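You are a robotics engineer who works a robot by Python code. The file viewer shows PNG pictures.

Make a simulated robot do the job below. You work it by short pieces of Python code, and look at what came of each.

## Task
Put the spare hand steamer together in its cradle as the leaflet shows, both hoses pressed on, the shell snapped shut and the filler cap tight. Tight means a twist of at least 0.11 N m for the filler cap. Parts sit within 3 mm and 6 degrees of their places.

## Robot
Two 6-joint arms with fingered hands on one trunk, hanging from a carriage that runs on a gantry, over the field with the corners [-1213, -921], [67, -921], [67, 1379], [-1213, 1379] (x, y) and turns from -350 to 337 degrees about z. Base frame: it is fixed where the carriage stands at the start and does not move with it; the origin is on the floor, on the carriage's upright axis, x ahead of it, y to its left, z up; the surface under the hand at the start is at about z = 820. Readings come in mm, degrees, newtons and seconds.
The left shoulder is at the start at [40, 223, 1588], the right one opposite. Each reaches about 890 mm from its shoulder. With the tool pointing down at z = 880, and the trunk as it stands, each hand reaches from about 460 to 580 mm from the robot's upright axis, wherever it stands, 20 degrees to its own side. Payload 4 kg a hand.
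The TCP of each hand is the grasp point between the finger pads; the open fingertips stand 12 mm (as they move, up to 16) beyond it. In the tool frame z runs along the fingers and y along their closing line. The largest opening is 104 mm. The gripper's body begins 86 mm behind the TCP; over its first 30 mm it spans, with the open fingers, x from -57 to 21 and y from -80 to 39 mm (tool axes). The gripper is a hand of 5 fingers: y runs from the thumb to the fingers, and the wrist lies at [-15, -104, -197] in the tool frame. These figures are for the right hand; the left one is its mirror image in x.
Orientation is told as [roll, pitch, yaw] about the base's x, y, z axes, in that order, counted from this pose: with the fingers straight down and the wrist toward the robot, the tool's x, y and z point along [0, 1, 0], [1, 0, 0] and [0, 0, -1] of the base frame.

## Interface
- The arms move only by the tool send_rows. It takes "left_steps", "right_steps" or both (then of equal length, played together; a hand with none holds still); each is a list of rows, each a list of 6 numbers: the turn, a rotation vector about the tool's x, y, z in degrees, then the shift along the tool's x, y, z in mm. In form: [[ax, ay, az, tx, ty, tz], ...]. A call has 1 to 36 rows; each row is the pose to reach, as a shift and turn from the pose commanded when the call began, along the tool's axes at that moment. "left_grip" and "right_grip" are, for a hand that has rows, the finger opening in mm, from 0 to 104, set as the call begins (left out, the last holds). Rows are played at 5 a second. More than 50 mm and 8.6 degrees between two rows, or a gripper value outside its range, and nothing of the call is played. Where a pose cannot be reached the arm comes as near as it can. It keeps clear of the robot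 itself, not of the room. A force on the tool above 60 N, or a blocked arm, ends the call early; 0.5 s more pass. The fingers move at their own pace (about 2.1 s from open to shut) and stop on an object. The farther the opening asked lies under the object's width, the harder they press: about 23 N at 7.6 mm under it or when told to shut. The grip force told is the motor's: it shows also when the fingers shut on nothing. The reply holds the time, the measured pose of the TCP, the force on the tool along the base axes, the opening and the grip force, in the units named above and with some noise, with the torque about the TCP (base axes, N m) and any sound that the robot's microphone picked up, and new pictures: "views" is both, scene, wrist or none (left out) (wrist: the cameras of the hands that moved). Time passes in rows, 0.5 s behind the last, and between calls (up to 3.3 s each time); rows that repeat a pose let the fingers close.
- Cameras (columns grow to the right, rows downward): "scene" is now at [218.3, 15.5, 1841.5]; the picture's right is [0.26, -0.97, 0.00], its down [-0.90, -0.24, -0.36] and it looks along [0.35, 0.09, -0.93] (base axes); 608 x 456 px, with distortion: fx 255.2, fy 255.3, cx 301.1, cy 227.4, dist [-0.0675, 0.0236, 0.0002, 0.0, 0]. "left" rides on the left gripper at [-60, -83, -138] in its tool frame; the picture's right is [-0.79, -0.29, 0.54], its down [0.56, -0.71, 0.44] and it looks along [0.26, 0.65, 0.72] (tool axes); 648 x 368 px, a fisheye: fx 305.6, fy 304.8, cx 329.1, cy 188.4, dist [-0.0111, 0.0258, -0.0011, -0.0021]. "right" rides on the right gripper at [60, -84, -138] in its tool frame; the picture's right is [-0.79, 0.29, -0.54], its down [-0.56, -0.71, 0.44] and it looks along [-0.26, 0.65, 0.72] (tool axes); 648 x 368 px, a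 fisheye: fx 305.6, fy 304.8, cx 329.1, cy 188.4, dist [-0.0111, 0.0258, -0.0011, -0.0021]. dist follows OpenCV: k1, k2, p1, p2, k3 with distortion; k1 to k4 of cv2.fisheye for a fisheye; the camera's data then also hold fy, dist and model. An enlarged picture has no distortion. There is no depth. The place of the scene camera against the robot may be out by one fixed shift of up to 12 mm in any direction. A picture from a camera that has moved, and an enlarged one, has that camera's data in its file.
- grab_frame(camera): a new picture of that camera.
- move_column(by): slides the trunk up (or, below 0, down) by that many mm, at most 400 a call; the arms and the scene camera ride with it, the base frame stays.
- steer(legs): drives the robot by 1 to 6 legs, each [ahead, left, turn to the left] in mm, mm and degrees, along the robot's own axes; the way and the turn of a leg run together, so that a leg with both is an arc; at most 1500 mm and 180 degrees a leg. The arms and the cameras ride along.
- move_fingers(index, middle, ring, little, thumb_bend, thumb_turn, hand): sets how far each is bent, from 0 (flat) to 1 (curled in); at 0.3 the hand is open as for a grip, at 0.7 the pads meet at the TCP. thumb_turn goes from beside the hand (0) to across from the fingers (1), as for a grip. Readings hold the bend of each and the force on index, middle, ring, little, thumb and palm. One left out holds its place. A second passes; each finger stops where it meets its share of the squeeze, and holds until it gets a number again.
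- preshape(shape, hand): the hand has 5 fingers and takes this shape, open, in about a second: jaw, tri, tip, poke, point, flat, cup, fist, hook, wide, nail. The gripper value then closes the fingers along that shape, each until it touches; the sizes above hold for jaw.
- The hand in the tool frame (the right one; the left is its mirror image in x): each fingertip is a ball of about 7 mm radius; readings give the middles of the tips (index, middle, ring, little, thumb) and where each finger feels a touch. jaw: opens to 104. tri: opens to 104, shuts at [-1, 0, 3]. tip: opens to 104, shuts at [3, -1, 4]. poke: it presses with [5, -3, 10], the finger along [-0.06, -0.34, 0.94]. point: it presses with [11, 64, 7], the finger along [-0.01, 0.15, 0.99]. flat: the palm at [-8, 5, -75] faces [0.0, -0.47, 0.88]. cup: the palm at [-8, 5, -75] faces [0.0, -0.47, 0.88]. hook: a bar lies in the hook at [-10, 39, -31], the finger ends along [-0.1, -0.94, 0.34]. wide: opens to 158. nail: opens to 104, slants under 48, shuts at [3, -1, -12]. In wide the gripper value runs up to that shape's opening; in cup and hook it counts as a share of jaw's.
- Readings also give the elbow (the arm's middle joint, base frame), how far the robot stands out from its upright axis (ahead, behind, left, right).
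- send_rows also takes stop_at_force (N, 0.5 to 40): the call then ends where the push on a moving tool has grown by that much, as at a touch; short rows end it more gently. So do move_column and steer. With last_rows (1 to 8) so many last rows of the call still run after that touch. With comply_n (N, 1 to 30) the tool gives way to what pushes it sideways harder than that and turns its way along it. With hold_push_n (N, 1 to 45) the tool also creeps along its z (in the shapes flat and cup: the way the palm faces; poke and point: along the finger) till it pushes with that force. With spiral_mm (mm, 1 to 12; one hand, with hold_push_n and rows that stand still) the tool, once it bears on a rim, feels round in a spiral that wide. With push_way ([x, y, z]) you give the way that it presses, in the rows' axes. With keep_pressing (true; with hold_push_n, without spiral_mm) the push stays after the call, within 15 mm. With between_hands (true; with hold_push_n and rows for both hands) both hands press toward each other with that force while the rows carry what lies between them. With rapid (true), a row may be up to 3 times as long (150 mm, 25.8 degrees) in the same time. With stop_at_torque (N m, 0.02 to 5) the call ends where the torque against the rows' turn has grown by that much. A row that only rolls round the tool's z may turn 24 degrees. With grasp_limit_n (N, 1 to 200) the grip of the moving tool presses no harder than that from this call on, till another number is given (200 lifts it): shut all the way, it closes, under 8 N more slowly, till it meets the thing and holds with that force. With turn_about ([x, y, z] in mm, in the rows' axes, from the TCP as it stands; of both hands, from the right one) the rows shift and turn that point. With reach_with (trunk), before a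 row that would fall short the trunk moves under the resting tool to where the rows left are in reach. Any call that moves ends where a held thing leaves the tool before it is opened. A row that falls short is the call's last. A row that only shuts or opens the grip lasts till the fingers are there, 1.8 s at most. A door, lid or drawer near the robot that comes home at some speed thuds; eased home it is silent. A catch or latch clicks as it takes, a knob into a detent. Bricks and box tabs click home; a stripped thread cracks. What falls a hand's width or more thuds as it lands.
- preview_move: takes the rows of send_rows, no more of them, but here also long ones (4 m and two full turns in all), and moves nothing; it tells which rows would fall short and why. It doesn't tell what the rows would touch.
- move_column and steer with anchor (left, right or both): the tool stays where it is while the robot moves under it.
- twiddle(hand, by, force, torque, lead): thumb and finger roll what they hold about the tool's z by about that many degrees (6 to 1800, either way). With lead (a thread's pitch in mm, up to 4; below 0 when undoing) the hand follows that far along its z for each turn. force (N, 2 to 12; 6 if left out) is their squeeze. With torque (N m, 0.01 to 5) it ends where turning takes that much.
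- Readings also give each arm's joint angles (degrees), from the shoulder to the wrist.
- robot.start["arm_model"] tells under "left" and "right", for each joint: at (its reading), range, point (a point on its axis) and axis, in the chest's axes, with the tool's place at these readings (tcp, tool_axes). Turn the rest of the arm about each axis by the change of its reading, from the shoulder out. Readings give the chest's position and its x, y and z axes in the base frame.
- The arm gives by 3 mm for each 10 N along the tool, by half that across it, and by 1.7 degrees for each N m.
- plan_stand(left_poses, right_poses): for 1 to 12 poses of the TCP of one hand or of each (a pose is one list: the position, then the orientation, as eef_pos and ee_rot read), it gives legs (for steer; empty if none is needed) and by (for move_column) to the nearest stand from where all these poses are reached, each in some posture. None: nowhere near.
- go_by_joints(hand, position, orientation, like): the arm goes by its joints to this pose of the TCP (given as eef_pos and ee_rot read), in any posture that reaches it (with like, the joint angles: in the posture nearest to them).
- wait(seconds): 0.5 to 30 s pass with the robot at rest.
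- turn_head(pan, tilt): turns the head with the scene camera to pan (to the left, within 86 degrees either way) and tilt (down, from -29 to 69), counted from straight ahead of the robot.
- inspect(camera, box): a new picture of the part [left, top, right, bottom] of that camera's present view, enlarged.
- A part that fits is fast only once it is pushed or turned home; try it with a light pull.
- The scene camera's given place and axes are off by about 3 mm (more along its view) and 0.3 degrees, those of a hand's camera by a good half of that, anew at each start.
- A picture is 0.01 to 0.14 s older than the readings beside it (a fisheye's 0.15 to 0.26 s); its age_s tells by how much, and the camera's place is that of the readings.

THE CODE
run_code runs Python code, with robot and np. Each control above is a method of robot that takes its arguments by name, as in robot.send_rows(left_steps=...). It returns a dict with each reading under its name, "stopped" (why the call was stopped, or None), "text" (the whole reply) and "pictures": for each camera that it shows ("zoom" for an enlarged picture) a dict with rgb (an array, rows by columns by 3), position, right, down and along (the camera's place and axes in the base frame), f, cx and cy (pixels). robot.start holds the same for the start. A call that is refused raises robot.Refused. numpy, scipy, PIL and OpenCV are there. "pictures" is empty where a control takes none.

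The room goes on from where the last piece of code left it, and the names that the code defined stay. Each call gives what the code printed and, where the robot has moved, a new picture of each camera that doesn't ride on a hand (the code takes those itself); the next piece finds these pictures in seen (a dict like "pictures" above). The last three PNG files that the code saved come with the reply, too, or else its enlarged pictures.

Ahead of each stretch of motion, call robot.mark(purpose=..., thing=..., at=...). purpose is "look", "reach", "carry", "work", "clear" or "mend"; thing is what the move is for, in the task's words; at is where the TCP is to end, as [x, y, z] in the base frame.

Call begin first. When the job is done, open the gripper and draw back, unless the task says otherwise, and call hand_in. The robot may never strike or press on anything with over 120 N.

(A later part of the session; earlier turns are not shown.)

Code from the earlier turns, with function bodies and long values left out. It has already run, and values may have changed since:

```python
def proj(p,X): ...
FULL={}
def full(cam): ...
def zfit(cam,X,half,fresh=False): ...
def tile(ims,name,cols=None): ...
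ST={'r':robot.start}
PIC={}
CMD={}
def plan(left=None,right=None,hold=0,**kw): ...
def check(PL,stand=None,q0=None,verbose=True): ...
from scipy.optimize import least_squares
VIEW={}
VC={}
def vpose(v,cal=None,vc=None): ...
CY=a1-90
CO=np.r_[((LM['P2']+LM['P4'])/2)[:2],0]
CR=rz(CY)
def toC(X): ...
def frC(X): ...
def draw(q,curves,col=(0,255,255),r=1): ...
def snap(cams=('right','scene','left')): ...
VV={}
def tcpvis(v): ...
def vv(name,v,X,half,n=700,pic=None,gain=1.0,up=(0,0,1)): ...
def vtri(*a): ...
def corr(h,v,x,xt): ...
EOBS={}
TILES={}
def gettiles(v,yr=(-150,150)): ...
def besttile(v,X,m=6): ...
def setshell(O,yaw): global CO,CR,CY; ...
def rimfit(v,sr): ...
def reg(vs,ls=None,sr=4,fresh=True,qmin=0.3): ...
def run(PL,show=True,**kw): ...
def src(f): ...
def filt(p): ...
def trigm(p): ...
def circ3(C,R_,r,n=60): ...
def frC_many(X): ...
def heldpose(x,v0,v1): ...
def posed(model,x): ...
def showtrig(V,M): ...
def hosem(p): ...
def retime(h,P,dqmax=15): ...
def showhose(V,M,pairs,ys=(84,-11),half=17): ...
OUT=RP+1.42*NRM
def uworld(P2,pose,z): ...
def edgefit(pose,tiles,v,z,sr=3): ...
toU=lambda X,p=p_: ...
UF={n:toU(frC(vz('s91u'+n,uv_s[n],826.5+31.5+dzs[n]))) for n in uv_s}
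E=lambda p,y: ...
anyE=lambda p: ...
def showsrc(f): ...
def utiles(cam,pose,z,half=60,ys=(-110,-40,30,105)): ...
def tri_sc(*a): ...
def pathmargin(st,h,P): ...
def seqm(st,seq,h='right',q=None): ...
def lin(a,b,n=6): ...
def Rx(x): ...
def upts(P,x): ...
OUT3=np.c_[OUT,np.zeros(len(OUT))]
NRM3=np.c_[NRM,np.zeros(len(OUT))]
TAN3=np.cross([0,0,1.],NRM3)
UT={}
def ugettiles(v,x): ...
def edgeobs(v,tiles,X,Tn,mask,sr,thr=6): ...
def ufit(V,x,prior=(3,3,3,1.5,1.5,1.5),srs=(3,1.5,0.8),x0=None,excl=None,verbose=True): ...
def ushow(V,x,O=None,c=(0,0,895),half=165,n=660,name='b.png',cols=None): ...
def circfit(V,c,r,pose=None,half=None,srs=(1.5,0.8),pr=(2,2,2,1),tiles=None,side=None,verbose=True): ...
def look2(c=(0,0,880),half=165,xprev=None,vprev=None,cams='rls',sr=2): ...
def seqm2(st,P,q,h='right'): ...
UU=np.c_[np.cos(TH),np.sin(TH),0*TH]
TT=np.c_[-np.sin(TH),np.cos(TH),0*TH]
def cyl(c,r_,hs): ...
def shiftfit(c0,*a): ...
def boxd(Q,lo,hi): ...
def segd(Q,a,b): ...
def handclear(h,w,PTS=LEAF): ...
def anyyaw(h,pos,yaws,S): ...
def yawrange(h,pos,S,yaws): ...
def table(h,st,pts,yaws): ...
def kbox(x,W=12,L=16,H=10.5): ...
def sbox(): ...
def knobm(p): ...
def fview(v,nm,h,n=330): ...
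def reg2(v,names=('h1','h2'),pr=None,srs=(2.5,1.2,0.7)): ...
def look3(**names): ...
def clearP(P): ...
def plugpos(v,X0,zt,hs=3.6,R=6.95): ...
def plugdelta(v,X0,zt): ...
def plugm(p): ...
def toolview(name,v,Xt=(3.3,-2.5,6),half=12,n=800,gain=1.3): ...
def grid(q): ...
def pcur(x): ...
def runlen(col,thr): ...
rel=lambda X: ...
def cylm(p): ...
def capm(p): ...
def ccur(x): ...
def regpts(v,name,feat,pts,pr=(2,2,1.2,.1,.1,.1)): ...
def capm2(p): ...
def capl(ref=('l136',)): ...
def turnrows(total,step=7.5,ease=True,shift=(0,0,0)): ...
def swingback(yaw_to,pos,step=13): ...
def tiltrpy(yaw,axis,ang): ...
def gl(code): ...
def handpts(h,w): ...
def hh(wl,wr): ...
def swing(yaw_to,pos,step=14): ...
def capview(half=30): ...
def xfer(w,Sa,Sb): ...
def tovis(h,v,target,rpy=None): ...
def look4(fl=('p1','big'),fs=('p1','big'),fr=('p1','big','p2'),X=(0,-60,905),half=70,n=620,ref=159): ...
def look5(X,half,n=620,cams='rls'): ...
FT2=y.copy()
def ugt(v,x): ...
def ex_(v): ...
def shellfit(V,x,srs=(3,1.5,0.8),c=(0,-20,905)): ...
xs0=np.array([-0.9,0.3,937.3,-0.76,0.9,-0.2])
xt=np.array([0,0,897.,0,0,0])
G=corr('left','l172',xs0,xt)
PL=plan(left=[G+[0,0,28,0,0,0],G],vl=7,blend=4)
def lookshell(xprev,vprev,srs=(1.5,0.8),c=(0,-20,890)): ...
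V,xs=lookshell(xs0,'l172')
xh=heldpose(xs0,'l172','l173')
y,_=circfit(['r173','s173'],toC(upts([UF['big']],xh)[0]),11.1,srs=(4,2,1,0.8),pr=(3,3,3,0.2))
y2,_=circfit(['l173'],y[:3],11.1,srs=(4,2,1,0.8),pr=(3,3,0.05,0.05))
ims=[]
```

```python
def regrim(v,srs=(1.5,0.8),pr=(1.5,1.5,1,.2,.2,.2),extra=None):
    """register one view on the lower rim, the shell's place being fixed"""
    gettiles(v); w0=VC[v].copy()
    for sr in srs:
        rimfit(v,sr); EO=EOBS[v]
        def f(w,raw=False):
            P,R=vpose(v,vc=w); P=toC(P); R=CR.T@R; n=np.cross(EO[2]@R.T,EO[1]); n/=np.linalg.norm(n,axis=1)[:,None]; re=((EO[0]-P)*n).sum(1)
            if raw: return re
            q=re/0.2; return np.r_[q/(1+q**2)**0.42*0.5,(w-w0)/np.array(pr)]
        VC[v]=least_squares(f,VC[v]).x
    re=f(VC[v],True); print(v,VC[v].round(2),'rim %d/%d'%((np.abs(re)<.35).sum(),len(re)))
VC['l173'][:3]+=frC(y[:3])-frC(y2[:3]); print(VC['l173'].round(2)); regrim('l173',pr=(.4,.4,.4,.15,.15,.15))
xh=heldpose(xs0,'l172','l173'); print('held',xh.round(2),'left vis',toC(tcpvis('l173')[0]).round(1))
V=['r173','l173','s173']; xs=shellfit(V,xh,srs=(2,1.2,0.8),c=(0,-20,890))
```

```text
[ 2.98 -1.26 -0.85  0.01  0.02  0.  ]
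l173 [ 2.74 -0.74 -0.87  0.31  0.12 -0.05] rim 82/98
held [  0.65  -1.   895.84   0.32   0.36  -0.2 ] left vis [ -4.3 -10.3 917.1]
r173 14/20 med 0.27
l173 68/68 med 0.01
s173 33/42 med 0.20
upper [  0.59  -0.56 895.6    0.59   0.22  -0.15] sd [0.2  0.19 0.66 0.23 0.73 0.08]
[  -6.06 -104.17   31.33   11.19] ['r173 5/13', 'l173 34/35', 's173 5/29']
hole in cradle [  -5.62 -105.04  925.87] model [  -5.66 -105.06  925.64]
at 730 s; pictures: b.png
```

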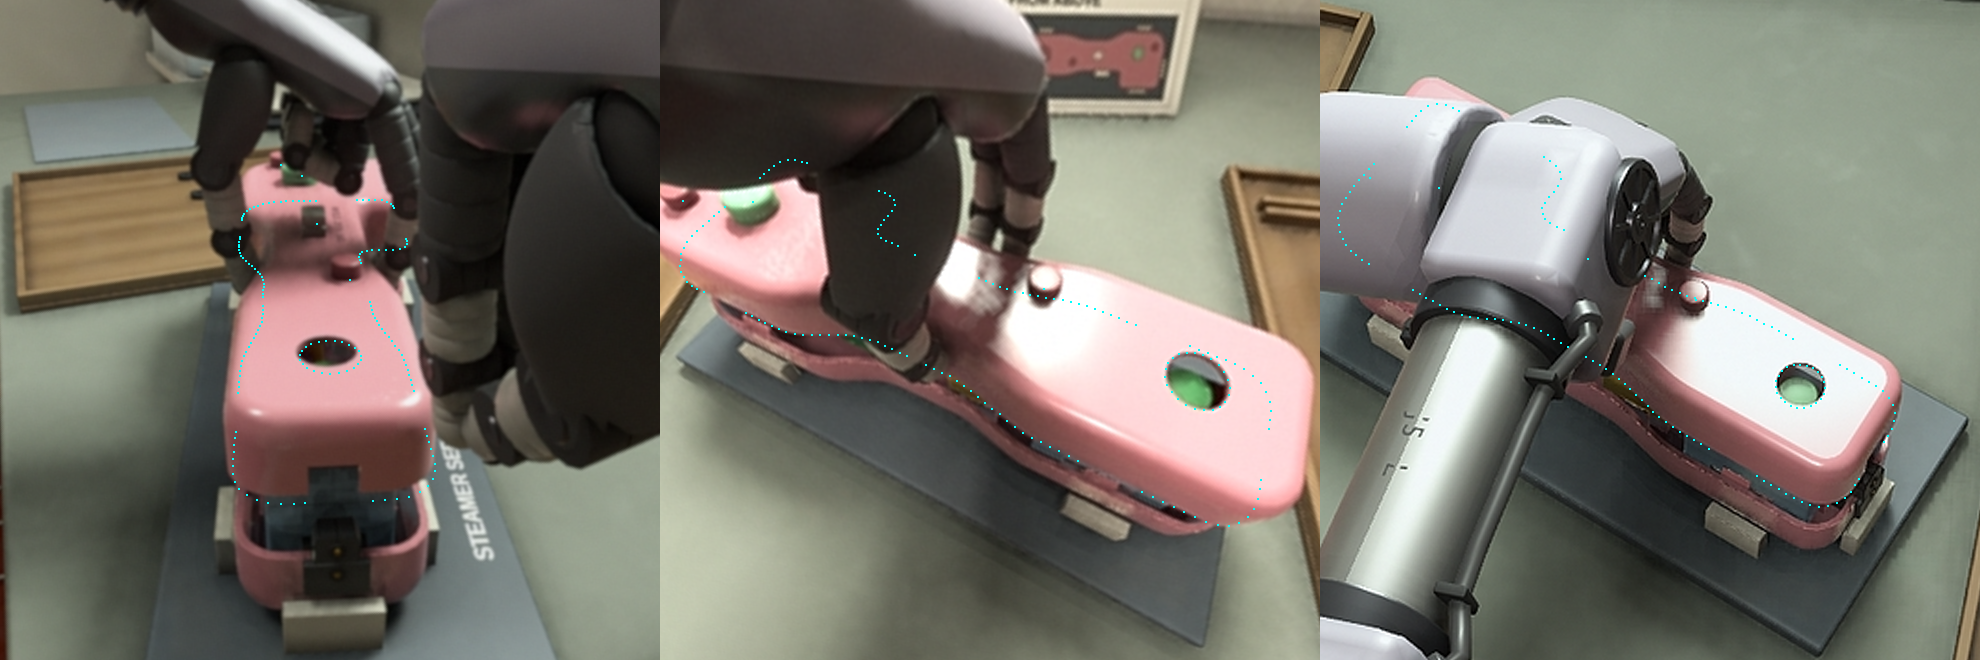

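```python
def jointshell(V,x,srs=(2.5,1.5,0.8),filt_=None,c=(0,-20,890),hole=True):
    vl=V[1]; w0=VC[vl].copy(); x0=x.copy(); TH={}; HB=UF['big']+[0,0,-0.5]; HC=HB+11.1*UU
    for v in V:
        ugt(v,x); cam=VIEW[v][0]; X=upts([HB],x)[0]; D=np.linalg.norm(X-vpose(v)[0]); TH[v]=[zfit(cam,X,max(22,(38 if cam=='scene' else 30)*D/FULL[cam]['f']))]
    gettiles(vl)
    for sr in srs:
        O=[]; R=CR@Rx(x)
        for v in V:
            X=upts(OUT3,x); C,Rc=vpose(v); toc=C-X; toc[:,2]=0; toc/=np.linalg.norm(toc,axis=1)[:,None]; m=(((NRM3@R.T)*toc).sum(1)>0.2)&~ex_(v)
            I,Y,C=edgeobs(v,UT[v],X,TAN3@R.T,m,sr); O.append((v,'rim',OUT3[I],TAN3[I],(Y-C)@Rc))
            toc=C-upts([HB],x)[0]; toc[2]=0; toc/=np.linalg.norm(toc); m=(UU@R.T)@toc>(-0.3 if hole is True else 0.15)
            I,Y,C=edgeobs(v,TH[v],upts(HC,x),TT@R.T,m,sr if hole is True else min(sr,0.8)); O.append((v,'hole',HC[I],TT[I],(Y-C)@Rc))
        rimfit(vl,min(sr,1.5)); EO=EOBS[vl]
        def f(p,raw=False):
            xx=p[:6]; out=[]
            for v,nm,Pm,Tm,d in O:
                C,Rc=vpose(v,vc=p[6:] if v==vl else None); n=np.cross(d@Rc.T,Tm@(CR@Rx(xx)).T); n/=np.linalg.norm(n,axis=1)[:,None]; out.append(((upts(Pm,xx)-C)*n).sum(1))
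            P,Rc=vpose(vl,vc=p[6:]); P=toC(P); Rc=CR.T@Rc; n=np.cross(EO[2]@Rc.T,EO[1]); n/=np.linalg.norm(n,axis=1)[:,None]; out.append(((EO[0]-P)*n).sum(1))
            if raw: return out
            q=np.concatenate(out)/(0.2*max(sr,1)); return np.r_[q/(1+q**2)**0.42*0.5,(xx-x0)/[2,2,2,1,.6,1],(p[6:]-w0)/[2,2,2,.12,.12,.12]]
        s=least_squares(f,np.r_[x,VC[vl]]); x=s.x[:6]; VC[vl]=s.x[6:]
    print(['%s %s %d/%d'%(o[0],o[1],(np.abs(r_)<.35).sum(),len(r_)) for o,r_ in zip(O+[(vl,'low')],f(s.x,True))])
    print('upper',x.round(2),'sd',np.sqrt(np.diag(np.linalg.inv(s.jac.T@s.jac)))[:6].round(2),'lcam',VC[vl].round(2),'hole',toC(upts([HB],x)[0]).round(2),'left vis',toC(tcpvis(vl)[0]).round(1))
    ushow(V,x,c=c,half=150); return x
VC['l173']=VC['l172']+[1.3,-0.4,2.3,0,0,0]
xs=jointshell(V,np.array([-0.3,-1,898.3,0.1,0.2,-0.2]))
```

```text
['r173 rim 21/22', 'r173 hole 22/22', 'l173 rim 67/68', 'l173 hole 20/21', 's173 rim 37/60', 's173 hole 10/22', 'l173 low 86/98']
upper [ -0.32  -0.84 898.34   0.04   0.22  -0.31] sd [0.2  0.15 0.47 0.21 0.28 0.09] lcam [ 1.5   0.2   1.55  0.1  -0.03 -0.1 ] hole [  -6.87 -105.03  928.89] left vis [ -5.2 -10.3 919.7]
at 730 s; pictures: b.png
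```

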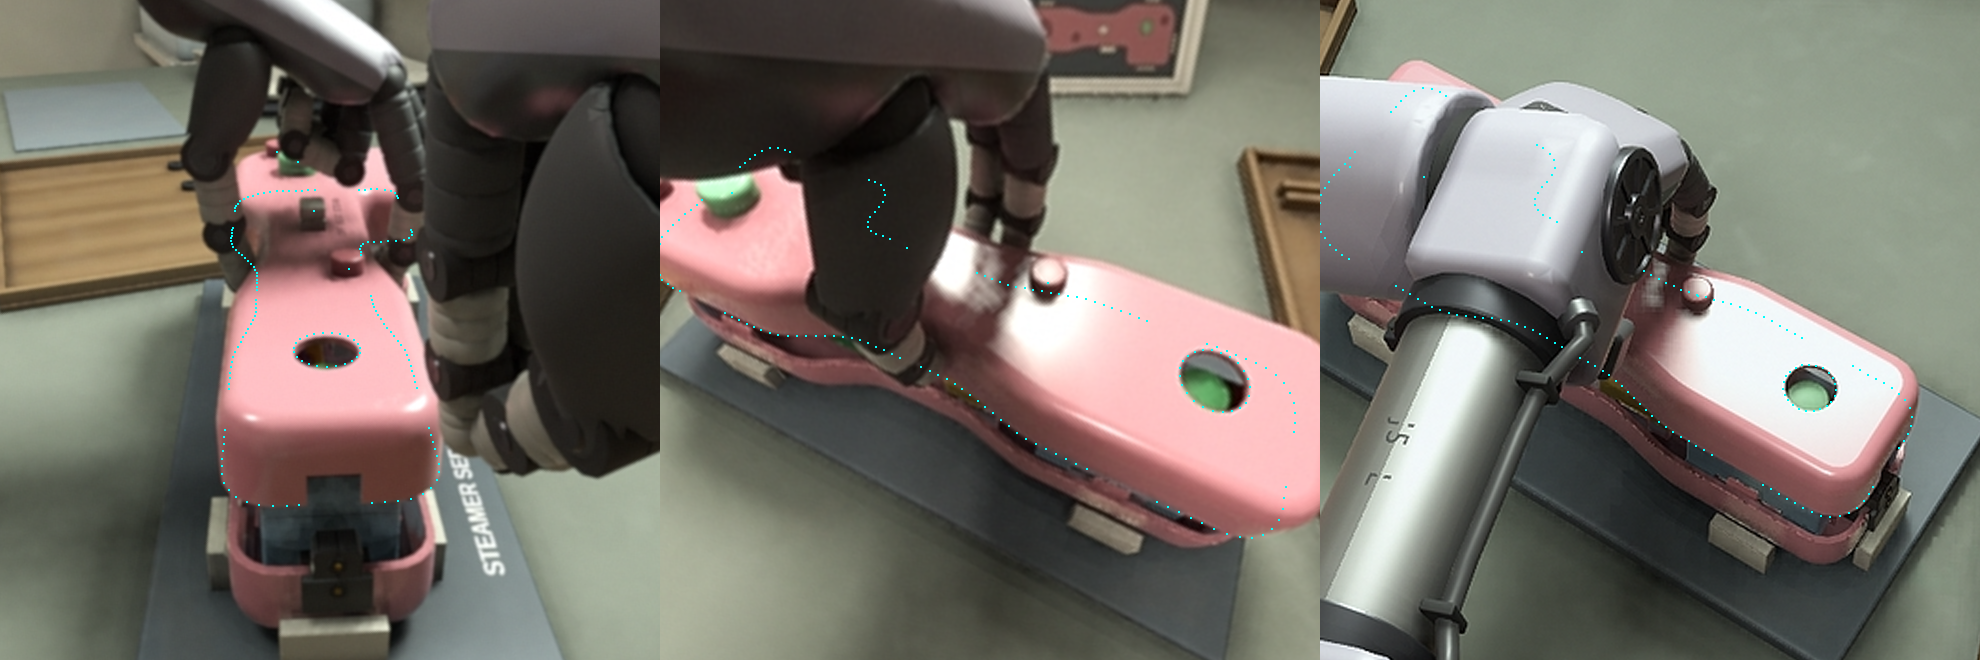

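```python
xt=np.array([0,0,881.,0,0,0]); G=corr('left','l173',xs,xt); print((G-CMD['left']).round(2))
P=np.array([G+[0,0,d,0,0,0] for d in (16,13.5,11,8.5,6,3.5,1.5,0)]); r=run({'left':P},stop_at_force=2.5)
def lookshell2(xprev,kp,hole=True,guess=None):
    k=snap(); V=[c_+str(k) for c_ in 'rls']
    for v in V: VC[v]=VC[v[0]+str(kp)].copy()
    xh=heldpose(xprev,'l%d'%kp,V[1]); print('held',xh.round(2))
    return V,jointshell(V,xh,hole=hole)
V,xs2=lookshell2(xs,173,hole='near')
tile([vv(v+'h',v,frC([-6,-108,895]),50,n=600,gain=1.2) for v in V],'a.png')
```

```text
[  0.53   0.7  -17.36  -0.04  -0.22   0.32]
t 731.5 stopped: stopped in row 5 (left hand): the force on the tool changed by as much as was asked; the commanded pose now li | base [-237.2, 64.1, 5.2] z 1400.8
  left [437.5, 216.3, 912.5] [-3.8, -1.0, -18.3] F [0.1, -0.1, -0.6] open 44.3 grip 23.3 m-c [0. 0. 0.]
  + left_touch [[-8.5, 27.1, 3.5], [10.1, 26.5, 3.9], None, None, [-0.3, -28.7, 3.4]]
snap 174
held [  1.73  -1.18 892.57  -0.56  -0.07   0.12]
['r174 rim 6/9', 'r174 hole 2/6', 'l174 rim 65/68', 'l174 hole 16/16', 's174 rim 4/18', 's174 hole 4/9', 'l174 low 83/91']
upper [  1.96   0.16 891.3    0.38  -0.11   0.15] sd [0.19 0.23 0.48 0.22 0.35 0.1 ] lcam [ 2.27  0.98  0.36  0.1  -0.05 -0.09] hole [  -3.93 -104.25  921.21] left vis [ -2.6  -9.4 912.9]
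at 731 s; pictures: scene, b.png, a.png
```

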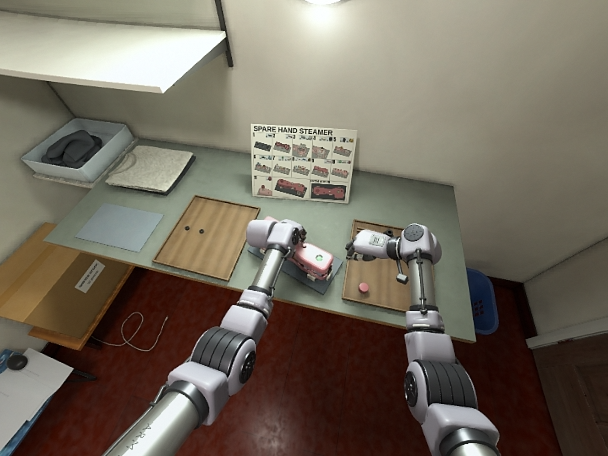

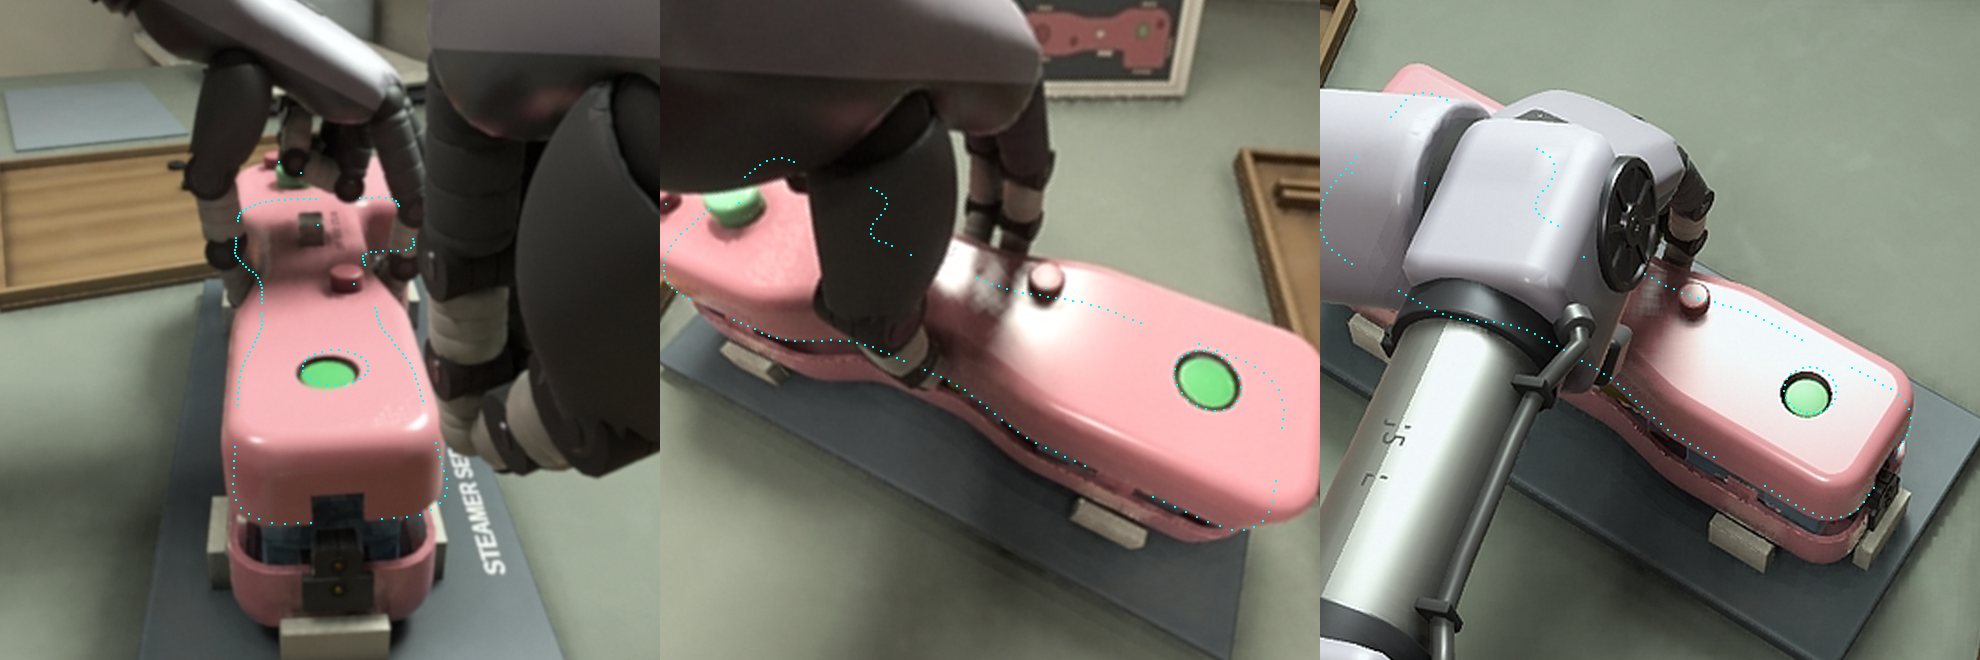

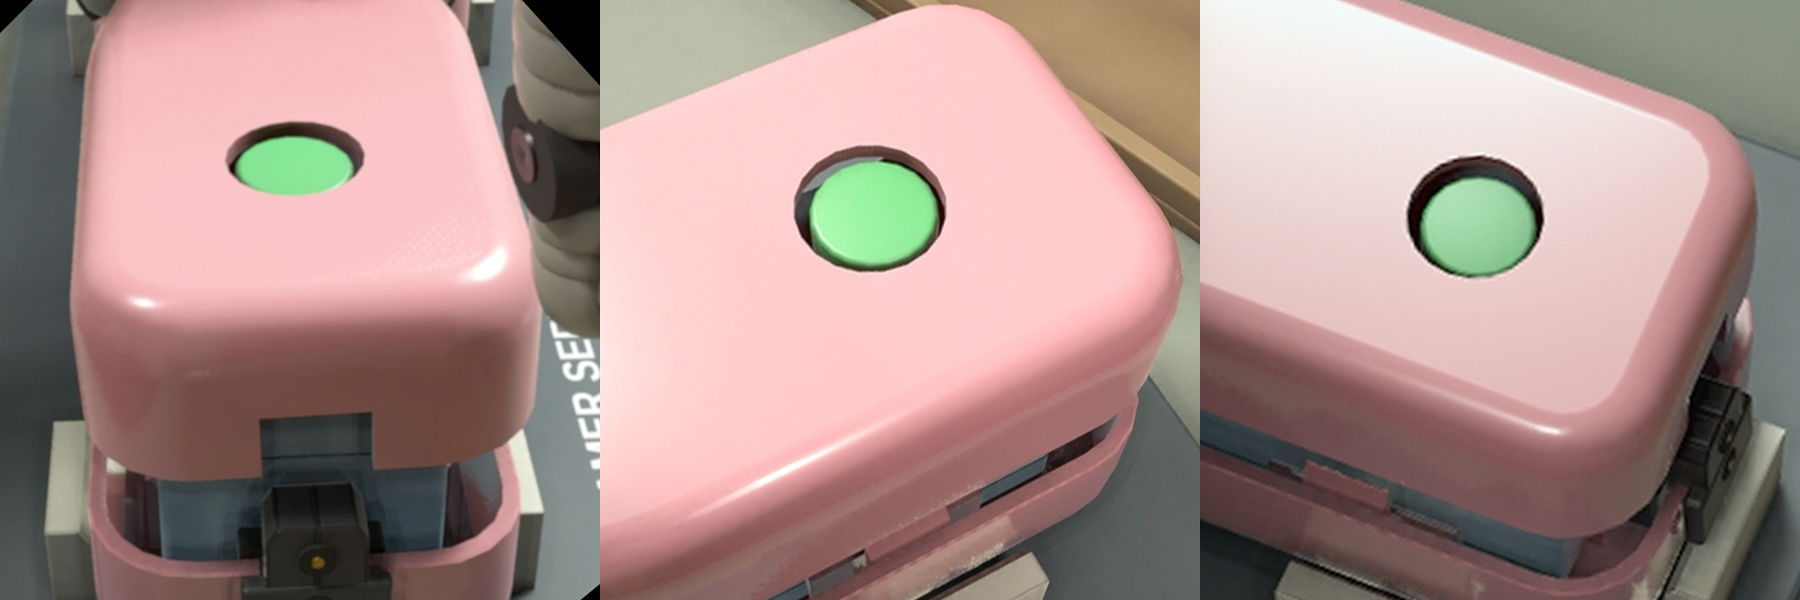

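```python
VC['l174']=VC['l173']+[-1.8,0.8,-1.5,0,0,0]
xs2=jointshell(V,np.array([-0.3,0.3,891.3,0,0,0.1]),hole='near',srs=(1.5,1.0,0.8))
r=ST['r']; print(r['left_torque'],r['left_contact_force'],r['left_fingertips'])
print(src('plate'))
# trigger and plate corners from the stored free views
q=VV['s171_b'][1]; 
ims=[vv('l166_t','l166',frC([15,20,880]),40,n=620,pic=PIC['l166v'],gain=1.0),vv('s166_t','s166',frC([15,20,880]),40,n=620,pic=PIC['s166_1'],gain=1.0),vv('s166_p','s166',frC([42,95,880]),42,n=620,pic=PIC['s166_0'],gain=1.0)]
tile(ims,'a.png')
```

```text
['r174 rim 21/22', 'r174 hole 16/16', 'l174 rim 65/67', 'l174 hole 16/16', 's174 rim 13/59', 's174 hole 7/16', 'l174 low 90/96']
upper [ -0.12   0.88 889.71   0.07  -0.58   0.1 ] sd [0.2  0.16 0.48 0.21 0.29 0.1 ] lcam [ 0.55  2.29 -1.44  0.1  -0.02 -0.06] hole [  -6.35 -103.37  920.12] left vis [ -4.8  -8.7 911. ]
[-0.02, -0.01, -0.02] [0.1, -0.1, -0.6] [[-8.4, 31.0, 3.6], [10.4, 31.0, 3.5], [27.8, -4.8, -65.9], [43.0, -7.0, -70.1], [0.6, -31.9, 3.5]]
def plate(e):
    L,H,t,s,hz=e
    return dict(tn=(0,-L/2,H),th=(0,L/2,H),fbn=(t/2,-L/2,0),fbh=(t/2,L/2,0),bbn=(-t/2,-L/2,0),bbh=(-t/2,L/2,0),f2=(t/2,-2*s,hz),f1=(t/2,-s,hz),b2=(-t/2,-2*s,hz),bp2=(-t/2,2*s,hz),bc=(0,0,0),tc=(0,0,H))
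at 731 s; pictures: b.png, a.png
```

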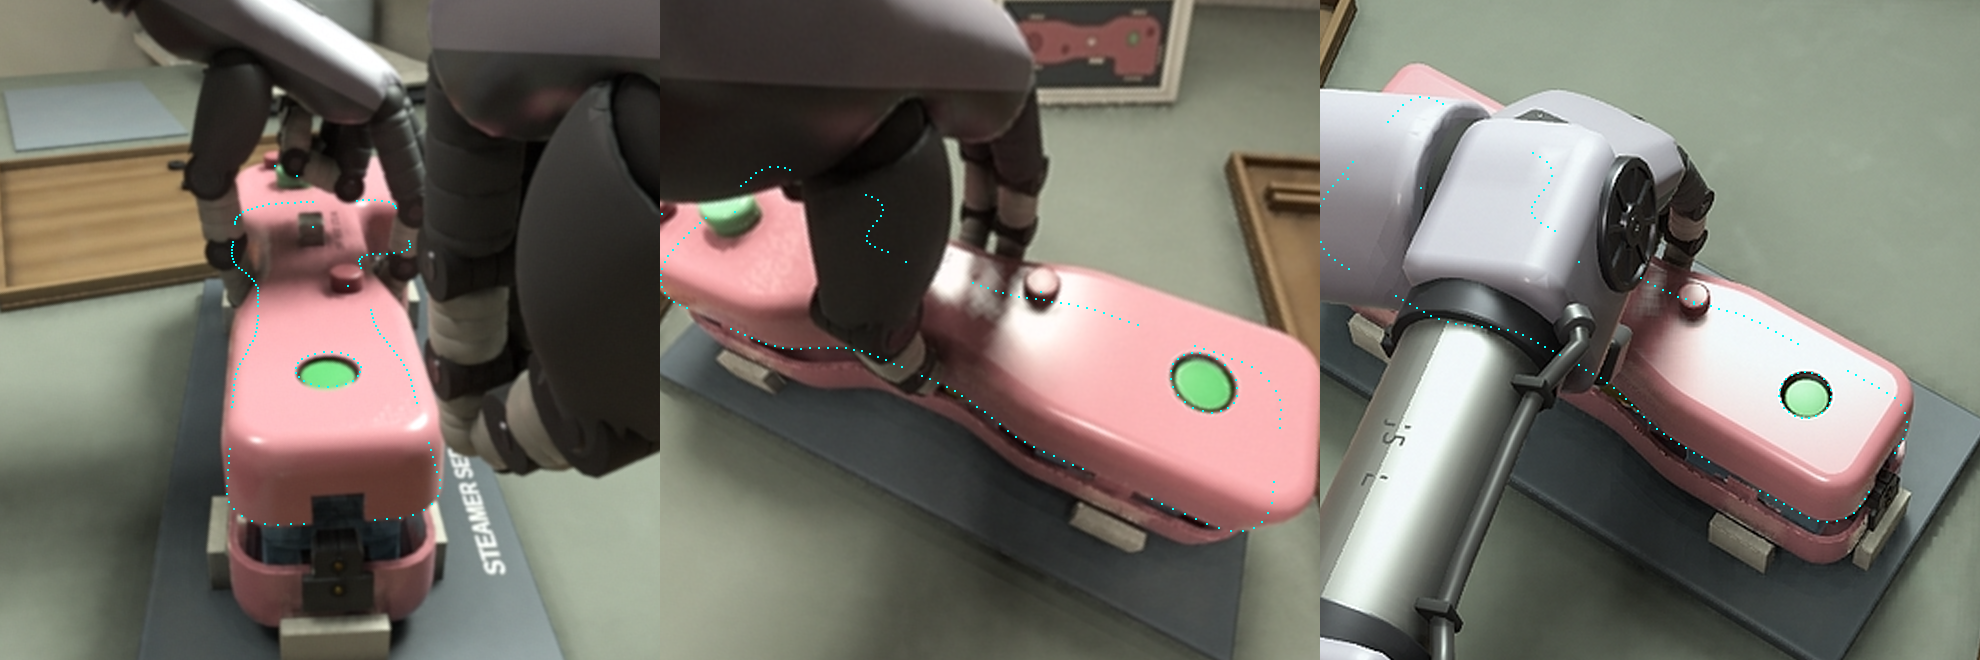

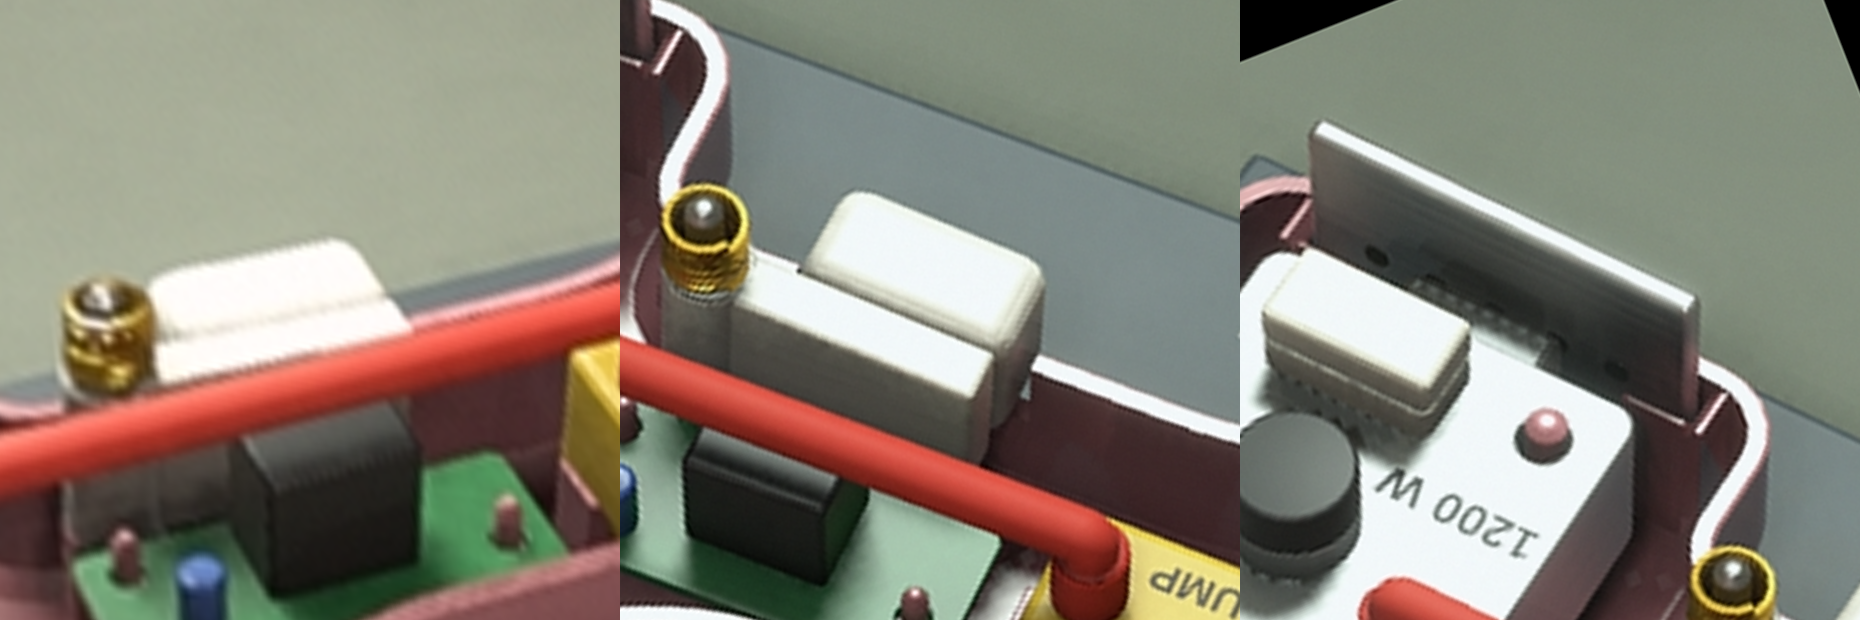

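```python
for n in ('l93v','s93v','r93v','l91v','s91v','l97v','s97v','l98v','s98v','r98v','r97v'):
    v,q,pf=VV[n]; u=proj(pf,frC([47,95,890]))[0]; print(n,u.round(0),pf['rgb'].shape, (np.linalg.norm(frC([47,95,890])-pf['position'])/pf['f']).round(2))
print([ (v,len(TILES[v])) for v in TILES if int(v[1:])>88])
print(OUT[(OUT[:,0]>35)&(OUT[:,1]>45)][::3].round(1).tolist())
```

```text
l93v [132. 278.] (648, 648, 3) 0.9
s93v [305. 107.] (454, 608, 3) 1.0
r93v [480. 182.] (648, 648, 3) 1.24
l91v [ 28. 292.] (648, 648, 3) 0.33
s91v [360. -14.] (454, 608, 3) 0.35
l97v [242. 498.] (648, 648, 3) 2.3
s97v [208. 147.] (454, 608, 3) 0.95
l98v [245. 494.] (648, 648, 3) 2.32
s98v [211. 141.] (454, 608, 3) 0.94
r98v [363. 441.] (648, 648, 3) 1.54
r97v [348. 443.] (648, 648, 3) 1.66
[('r89', 6), ('l89', 4), ('s89', 4), ('r90', 6), ('l90', 4), ('s90', 4), ('r91', 6), ('l91', 4), ('s91', 4), ('r93', 6), ('l93', 4), ('s93', 4), ('r97', 10), ('l97', 4), ('s97', 4), ('r98', 10), ('l98', 4), ('s98', 4), ('r99', 10), ('l99', 4), ('s99', 4), ('s166', 4), ('r166', 10), ('l166', 4), ('r167', 10), ('l167', 4), ('s167', 4), ('r168', 10), ('l168', 4), ('s168', 4), ('r169', 7), ('l169', 4), ('s169', 4), ('r170', 7), ('l170', 4), ('s170', 4), ('l171', 4), ('s171', 4), ('r172', 10), ('l172', 4), ('s172', 4), ('r173', 10), ('l173', 4), ('s173', 4), ('l174', 4)]
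[[52.7, 131.6], [52.6, 137.7], [49.9, 143.9], [44.2, 147.6], [37.9, 148.1], [37.7, 62.4], [44.1, 62.9], [49.6, 66.6], [52.3, 72.5], [52.5, 78.5]]
at 731 s; pictures: none, as the robot has not moved
```

```python
X=frC([46,105,880]); ims=[]
for v in ('l93','s93','r93','l171','s171','l170'):
    z=besttile(v,X,6) or TILES[v][-1]
    ims.append(vv(v+'_pl',v,X,42,n=600,pic=z,gain=1.1))
tile(ims,'a.png',3)
```

```text
at 731 s; pictures: a.png
```

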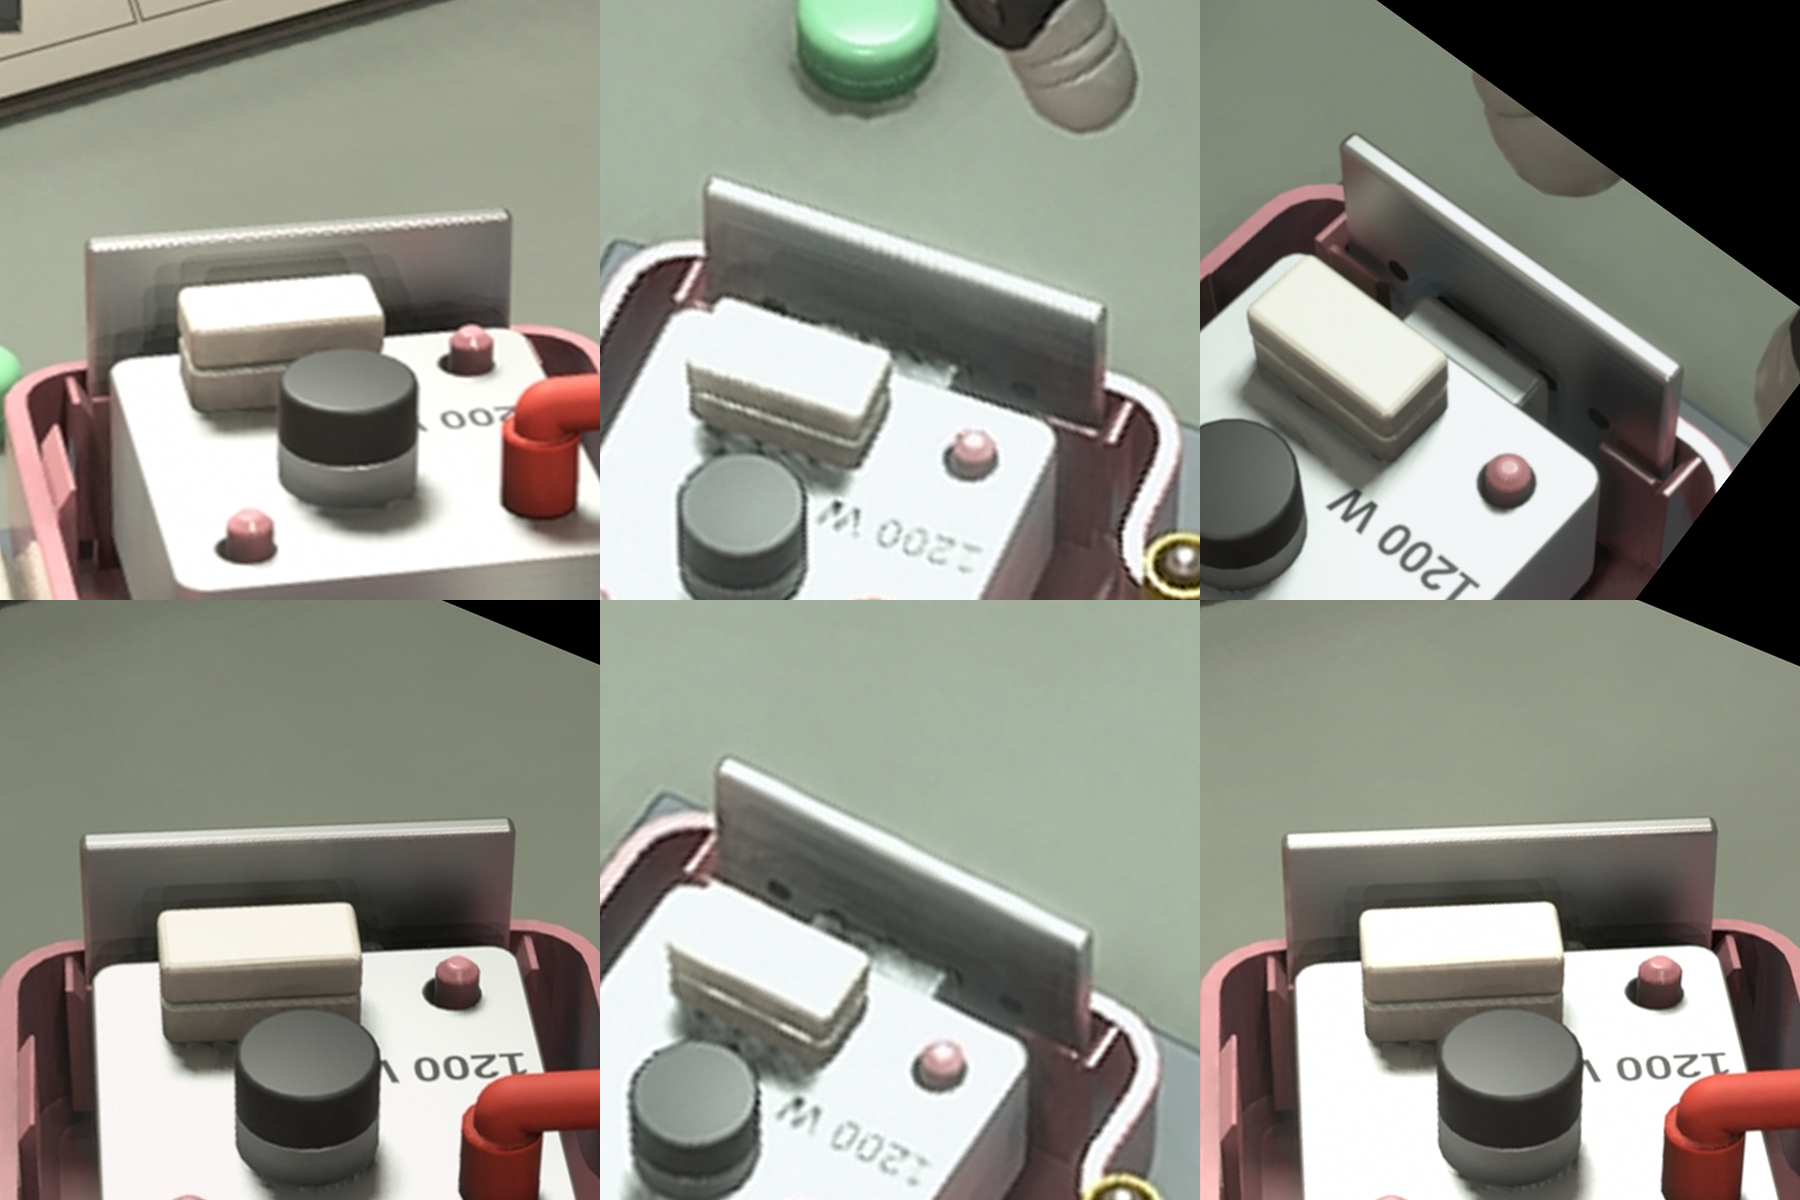

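```python
a=[vtri(('l93_pl',p),('s93_pl',q),('r93_pl',w)) for p,q,w in [((90,242),(113,183),(153,141)),((506,212),(498,307),(474,372)),((471,329),(375,437),(310,470))]]
b=[vtri(('l171_pl',p),('s171_pl',q)) for p,q in [((86,237),(126,164)),((510,222),(484,335)),((458,362),(343,452))]]
for z in a+b: print(z)
print('rel before',(a[0][0]-a[2][0]).round(1),(a[1][0]-a[2][0]).round(1)); print('rel now',(b[0][0]-b[2][0]).round(1),(b[1][0]-b[2][0]).round(1))
```

```text
(array([ 48.08, 133.89, 890.39]), array([0.23, 0.04, 0.22]))
(array([ 46.73,  75.65, 890.84]), array([0.34, 0.49, 0.16]))
(array([ 24.61,  85.28, 884.1 ]), array([0.12, 0.23, 0.33]))
(array([ 47.19, 134.01, 891.26]), array([0.35, 0.35]))
(array([ 46.52,  75.87, 891.32]), array([0.2, 0.2]))
(array([ 24.4 ,  85.54, 884.19]), array([0.11, 0.11]))
rel before [23.5 48.6  6.3] [22.1 -9.6  6.7]
rel now [22.8 48.5  7.1] [22.1 -9.7  7.1]
at 731 s; pictures: none, as the robot has not moved
```

```python
xt=np.array([0.3,-0.1,881.,0,0,-0.12]); G=corr('left','l174',xs2*[1,1,1,1,0.5,1]+[0,0,0.5,0,0,0],xt); print((G-CMD['left']).round(2))
P=np.array([G+[0,0,d,0,0,0] for d in (10.8,10.8,9.5,8,6.5,5,3.5,1.5,0)]); r=run({'left':P},stop_at_force=2.5)
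V,xs3=lookshell2(xs2,174,hole='near')
```

```text
[ 0.17 -1.05 -9.18 -0.07  0.29 -0.22]
t 733.7 stopped:  | base [-237.2, 64.1, 5.2] z 1400.9
  left [438.0, 215.5, 902.8] [-3.8, -1.0, -18.3] F [0.1, -0.2, -0.9] open 44.3 grip 23.1 m-c [ 0.3  0.2 -0.5]
  + left_touch [[-8.4, 27.6, 3.8], [10.3, 27.2, 4.2], None, None, [-0.2, -26.7, 2.9]]
snap 175
held [  1.84   1.51 880.75   0.2   -0.71   0.08]
['r175 rim 19/22', 'r175 hole 13/16', 'l175 rim 68/69', 'l175 hole 16/16', 's175 rim 55/58', 's175 hole 16/16', 'l175 low 87/105']
upper [  1.39  -0.35 881.38  -1.08  -0.95   0.01] sd [0.18 0.14 0.43 0.19 0.29 0.09] lcam [-0.17  0.94 -0.7   0.09  0.05 -0.03] hole [  -5.22 -103.96  913.84] left vis [ -3.3  -9.7 902.6]
at 734 s; pictures: scene, b.png
```

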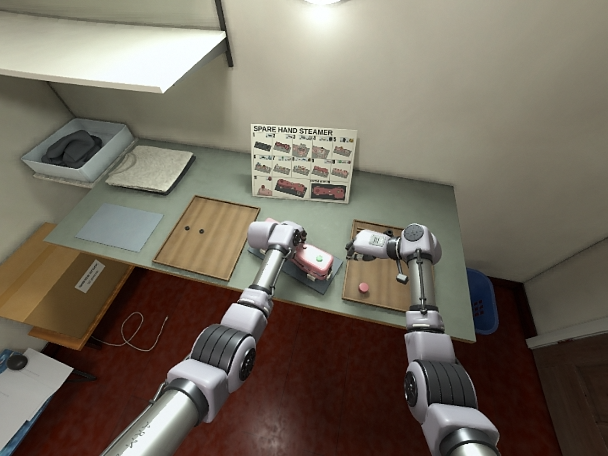

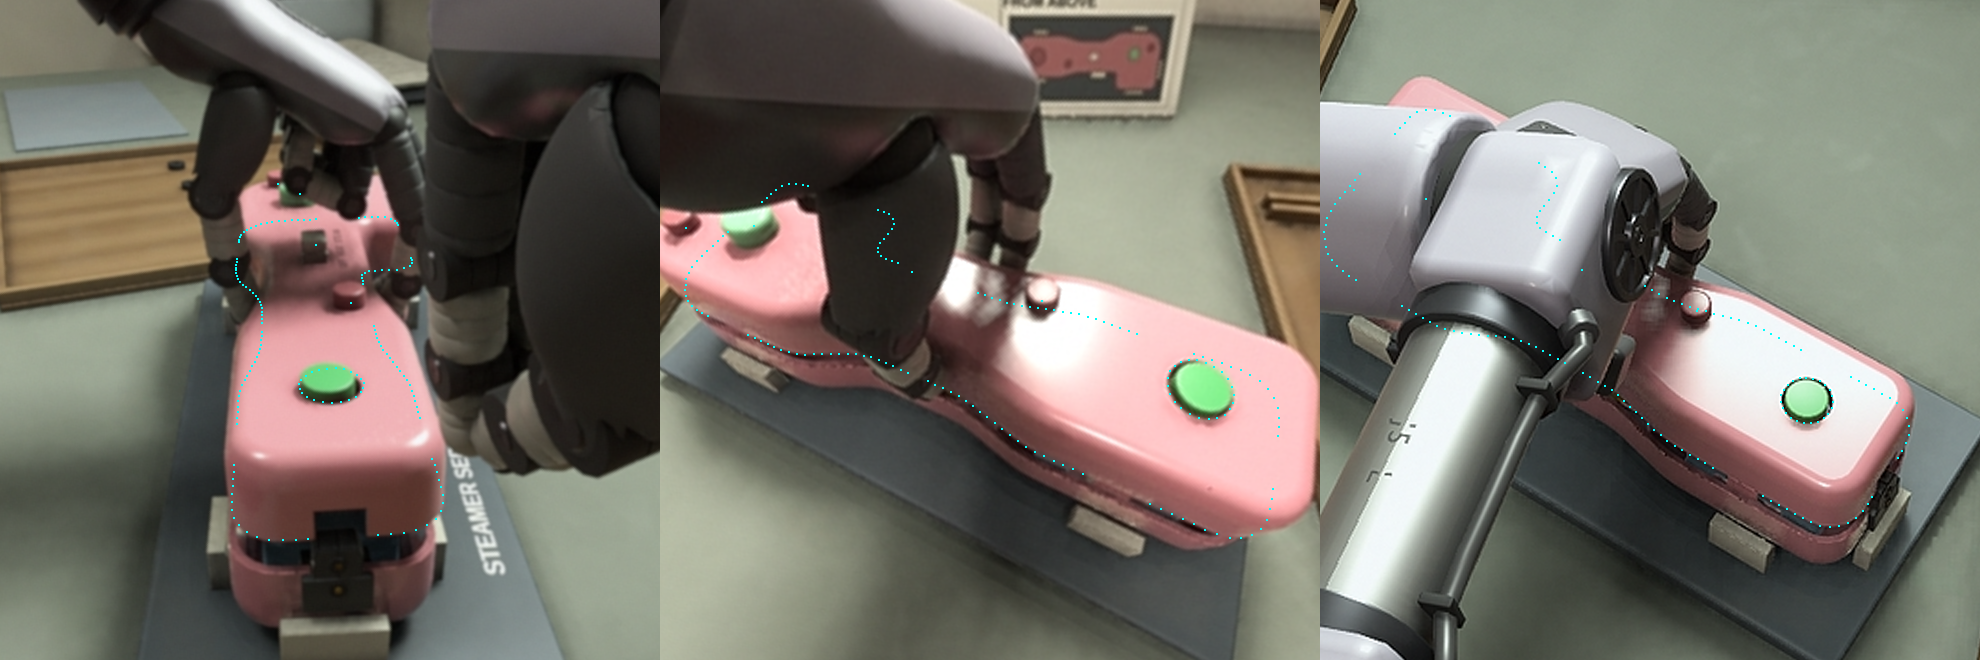

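```python
xt=np.array([0.2,-0.1,870.,0,0,0]); G=corr('left','l175',xs3*[1,1,1,0.8,0.7,1],xt); print((G-CMD['left']).round(2))
P=np.array([G+[0,0,d,0,0,0] for d in (11.2,10.5,9,7.5,6,4.5,3,1.5,0,-1.5,-3)]); r=run({'left':P},stop_at_force=4.5)
k=snap(); V=[c_+str(k) for c_ in 'rls']
for v in V: VC[v]=VC[v[0]+'175'].copy()
tile([vv(v+'v',v,frC([0,-20,880]),150,n=640,gain=1.1) for v in V],'b.png'); print(toC(tcpvis(V[1])[0]).round(1))
```

```text
[ -0.92   0.24 -11.47   0.86   0.67  -0.01]
t 736.7 stopped: stopped in row 11 (left hand): the force on the tool changed by as much as was asked; the commanded pose now l | base [-237.2, 64.1, 5.2] z 1400.9
  left [437.7, 217.0, 891.8] [-2.7, -0.5, -18.2] F [-1.5, -0.8, 1.1] open 39.3 grip 22.7 m-c [0. 0. 0.]
  + left_touch [[-8.2, 26.1, 3.5], [9.3, 25.7, 6.7], None, None, [-1.5, -28.1, 2.3]]
  + heard snap
snap 176
[ -4.8  -8.9 891.8]
at 737 s; pictures: scene, b.png
```

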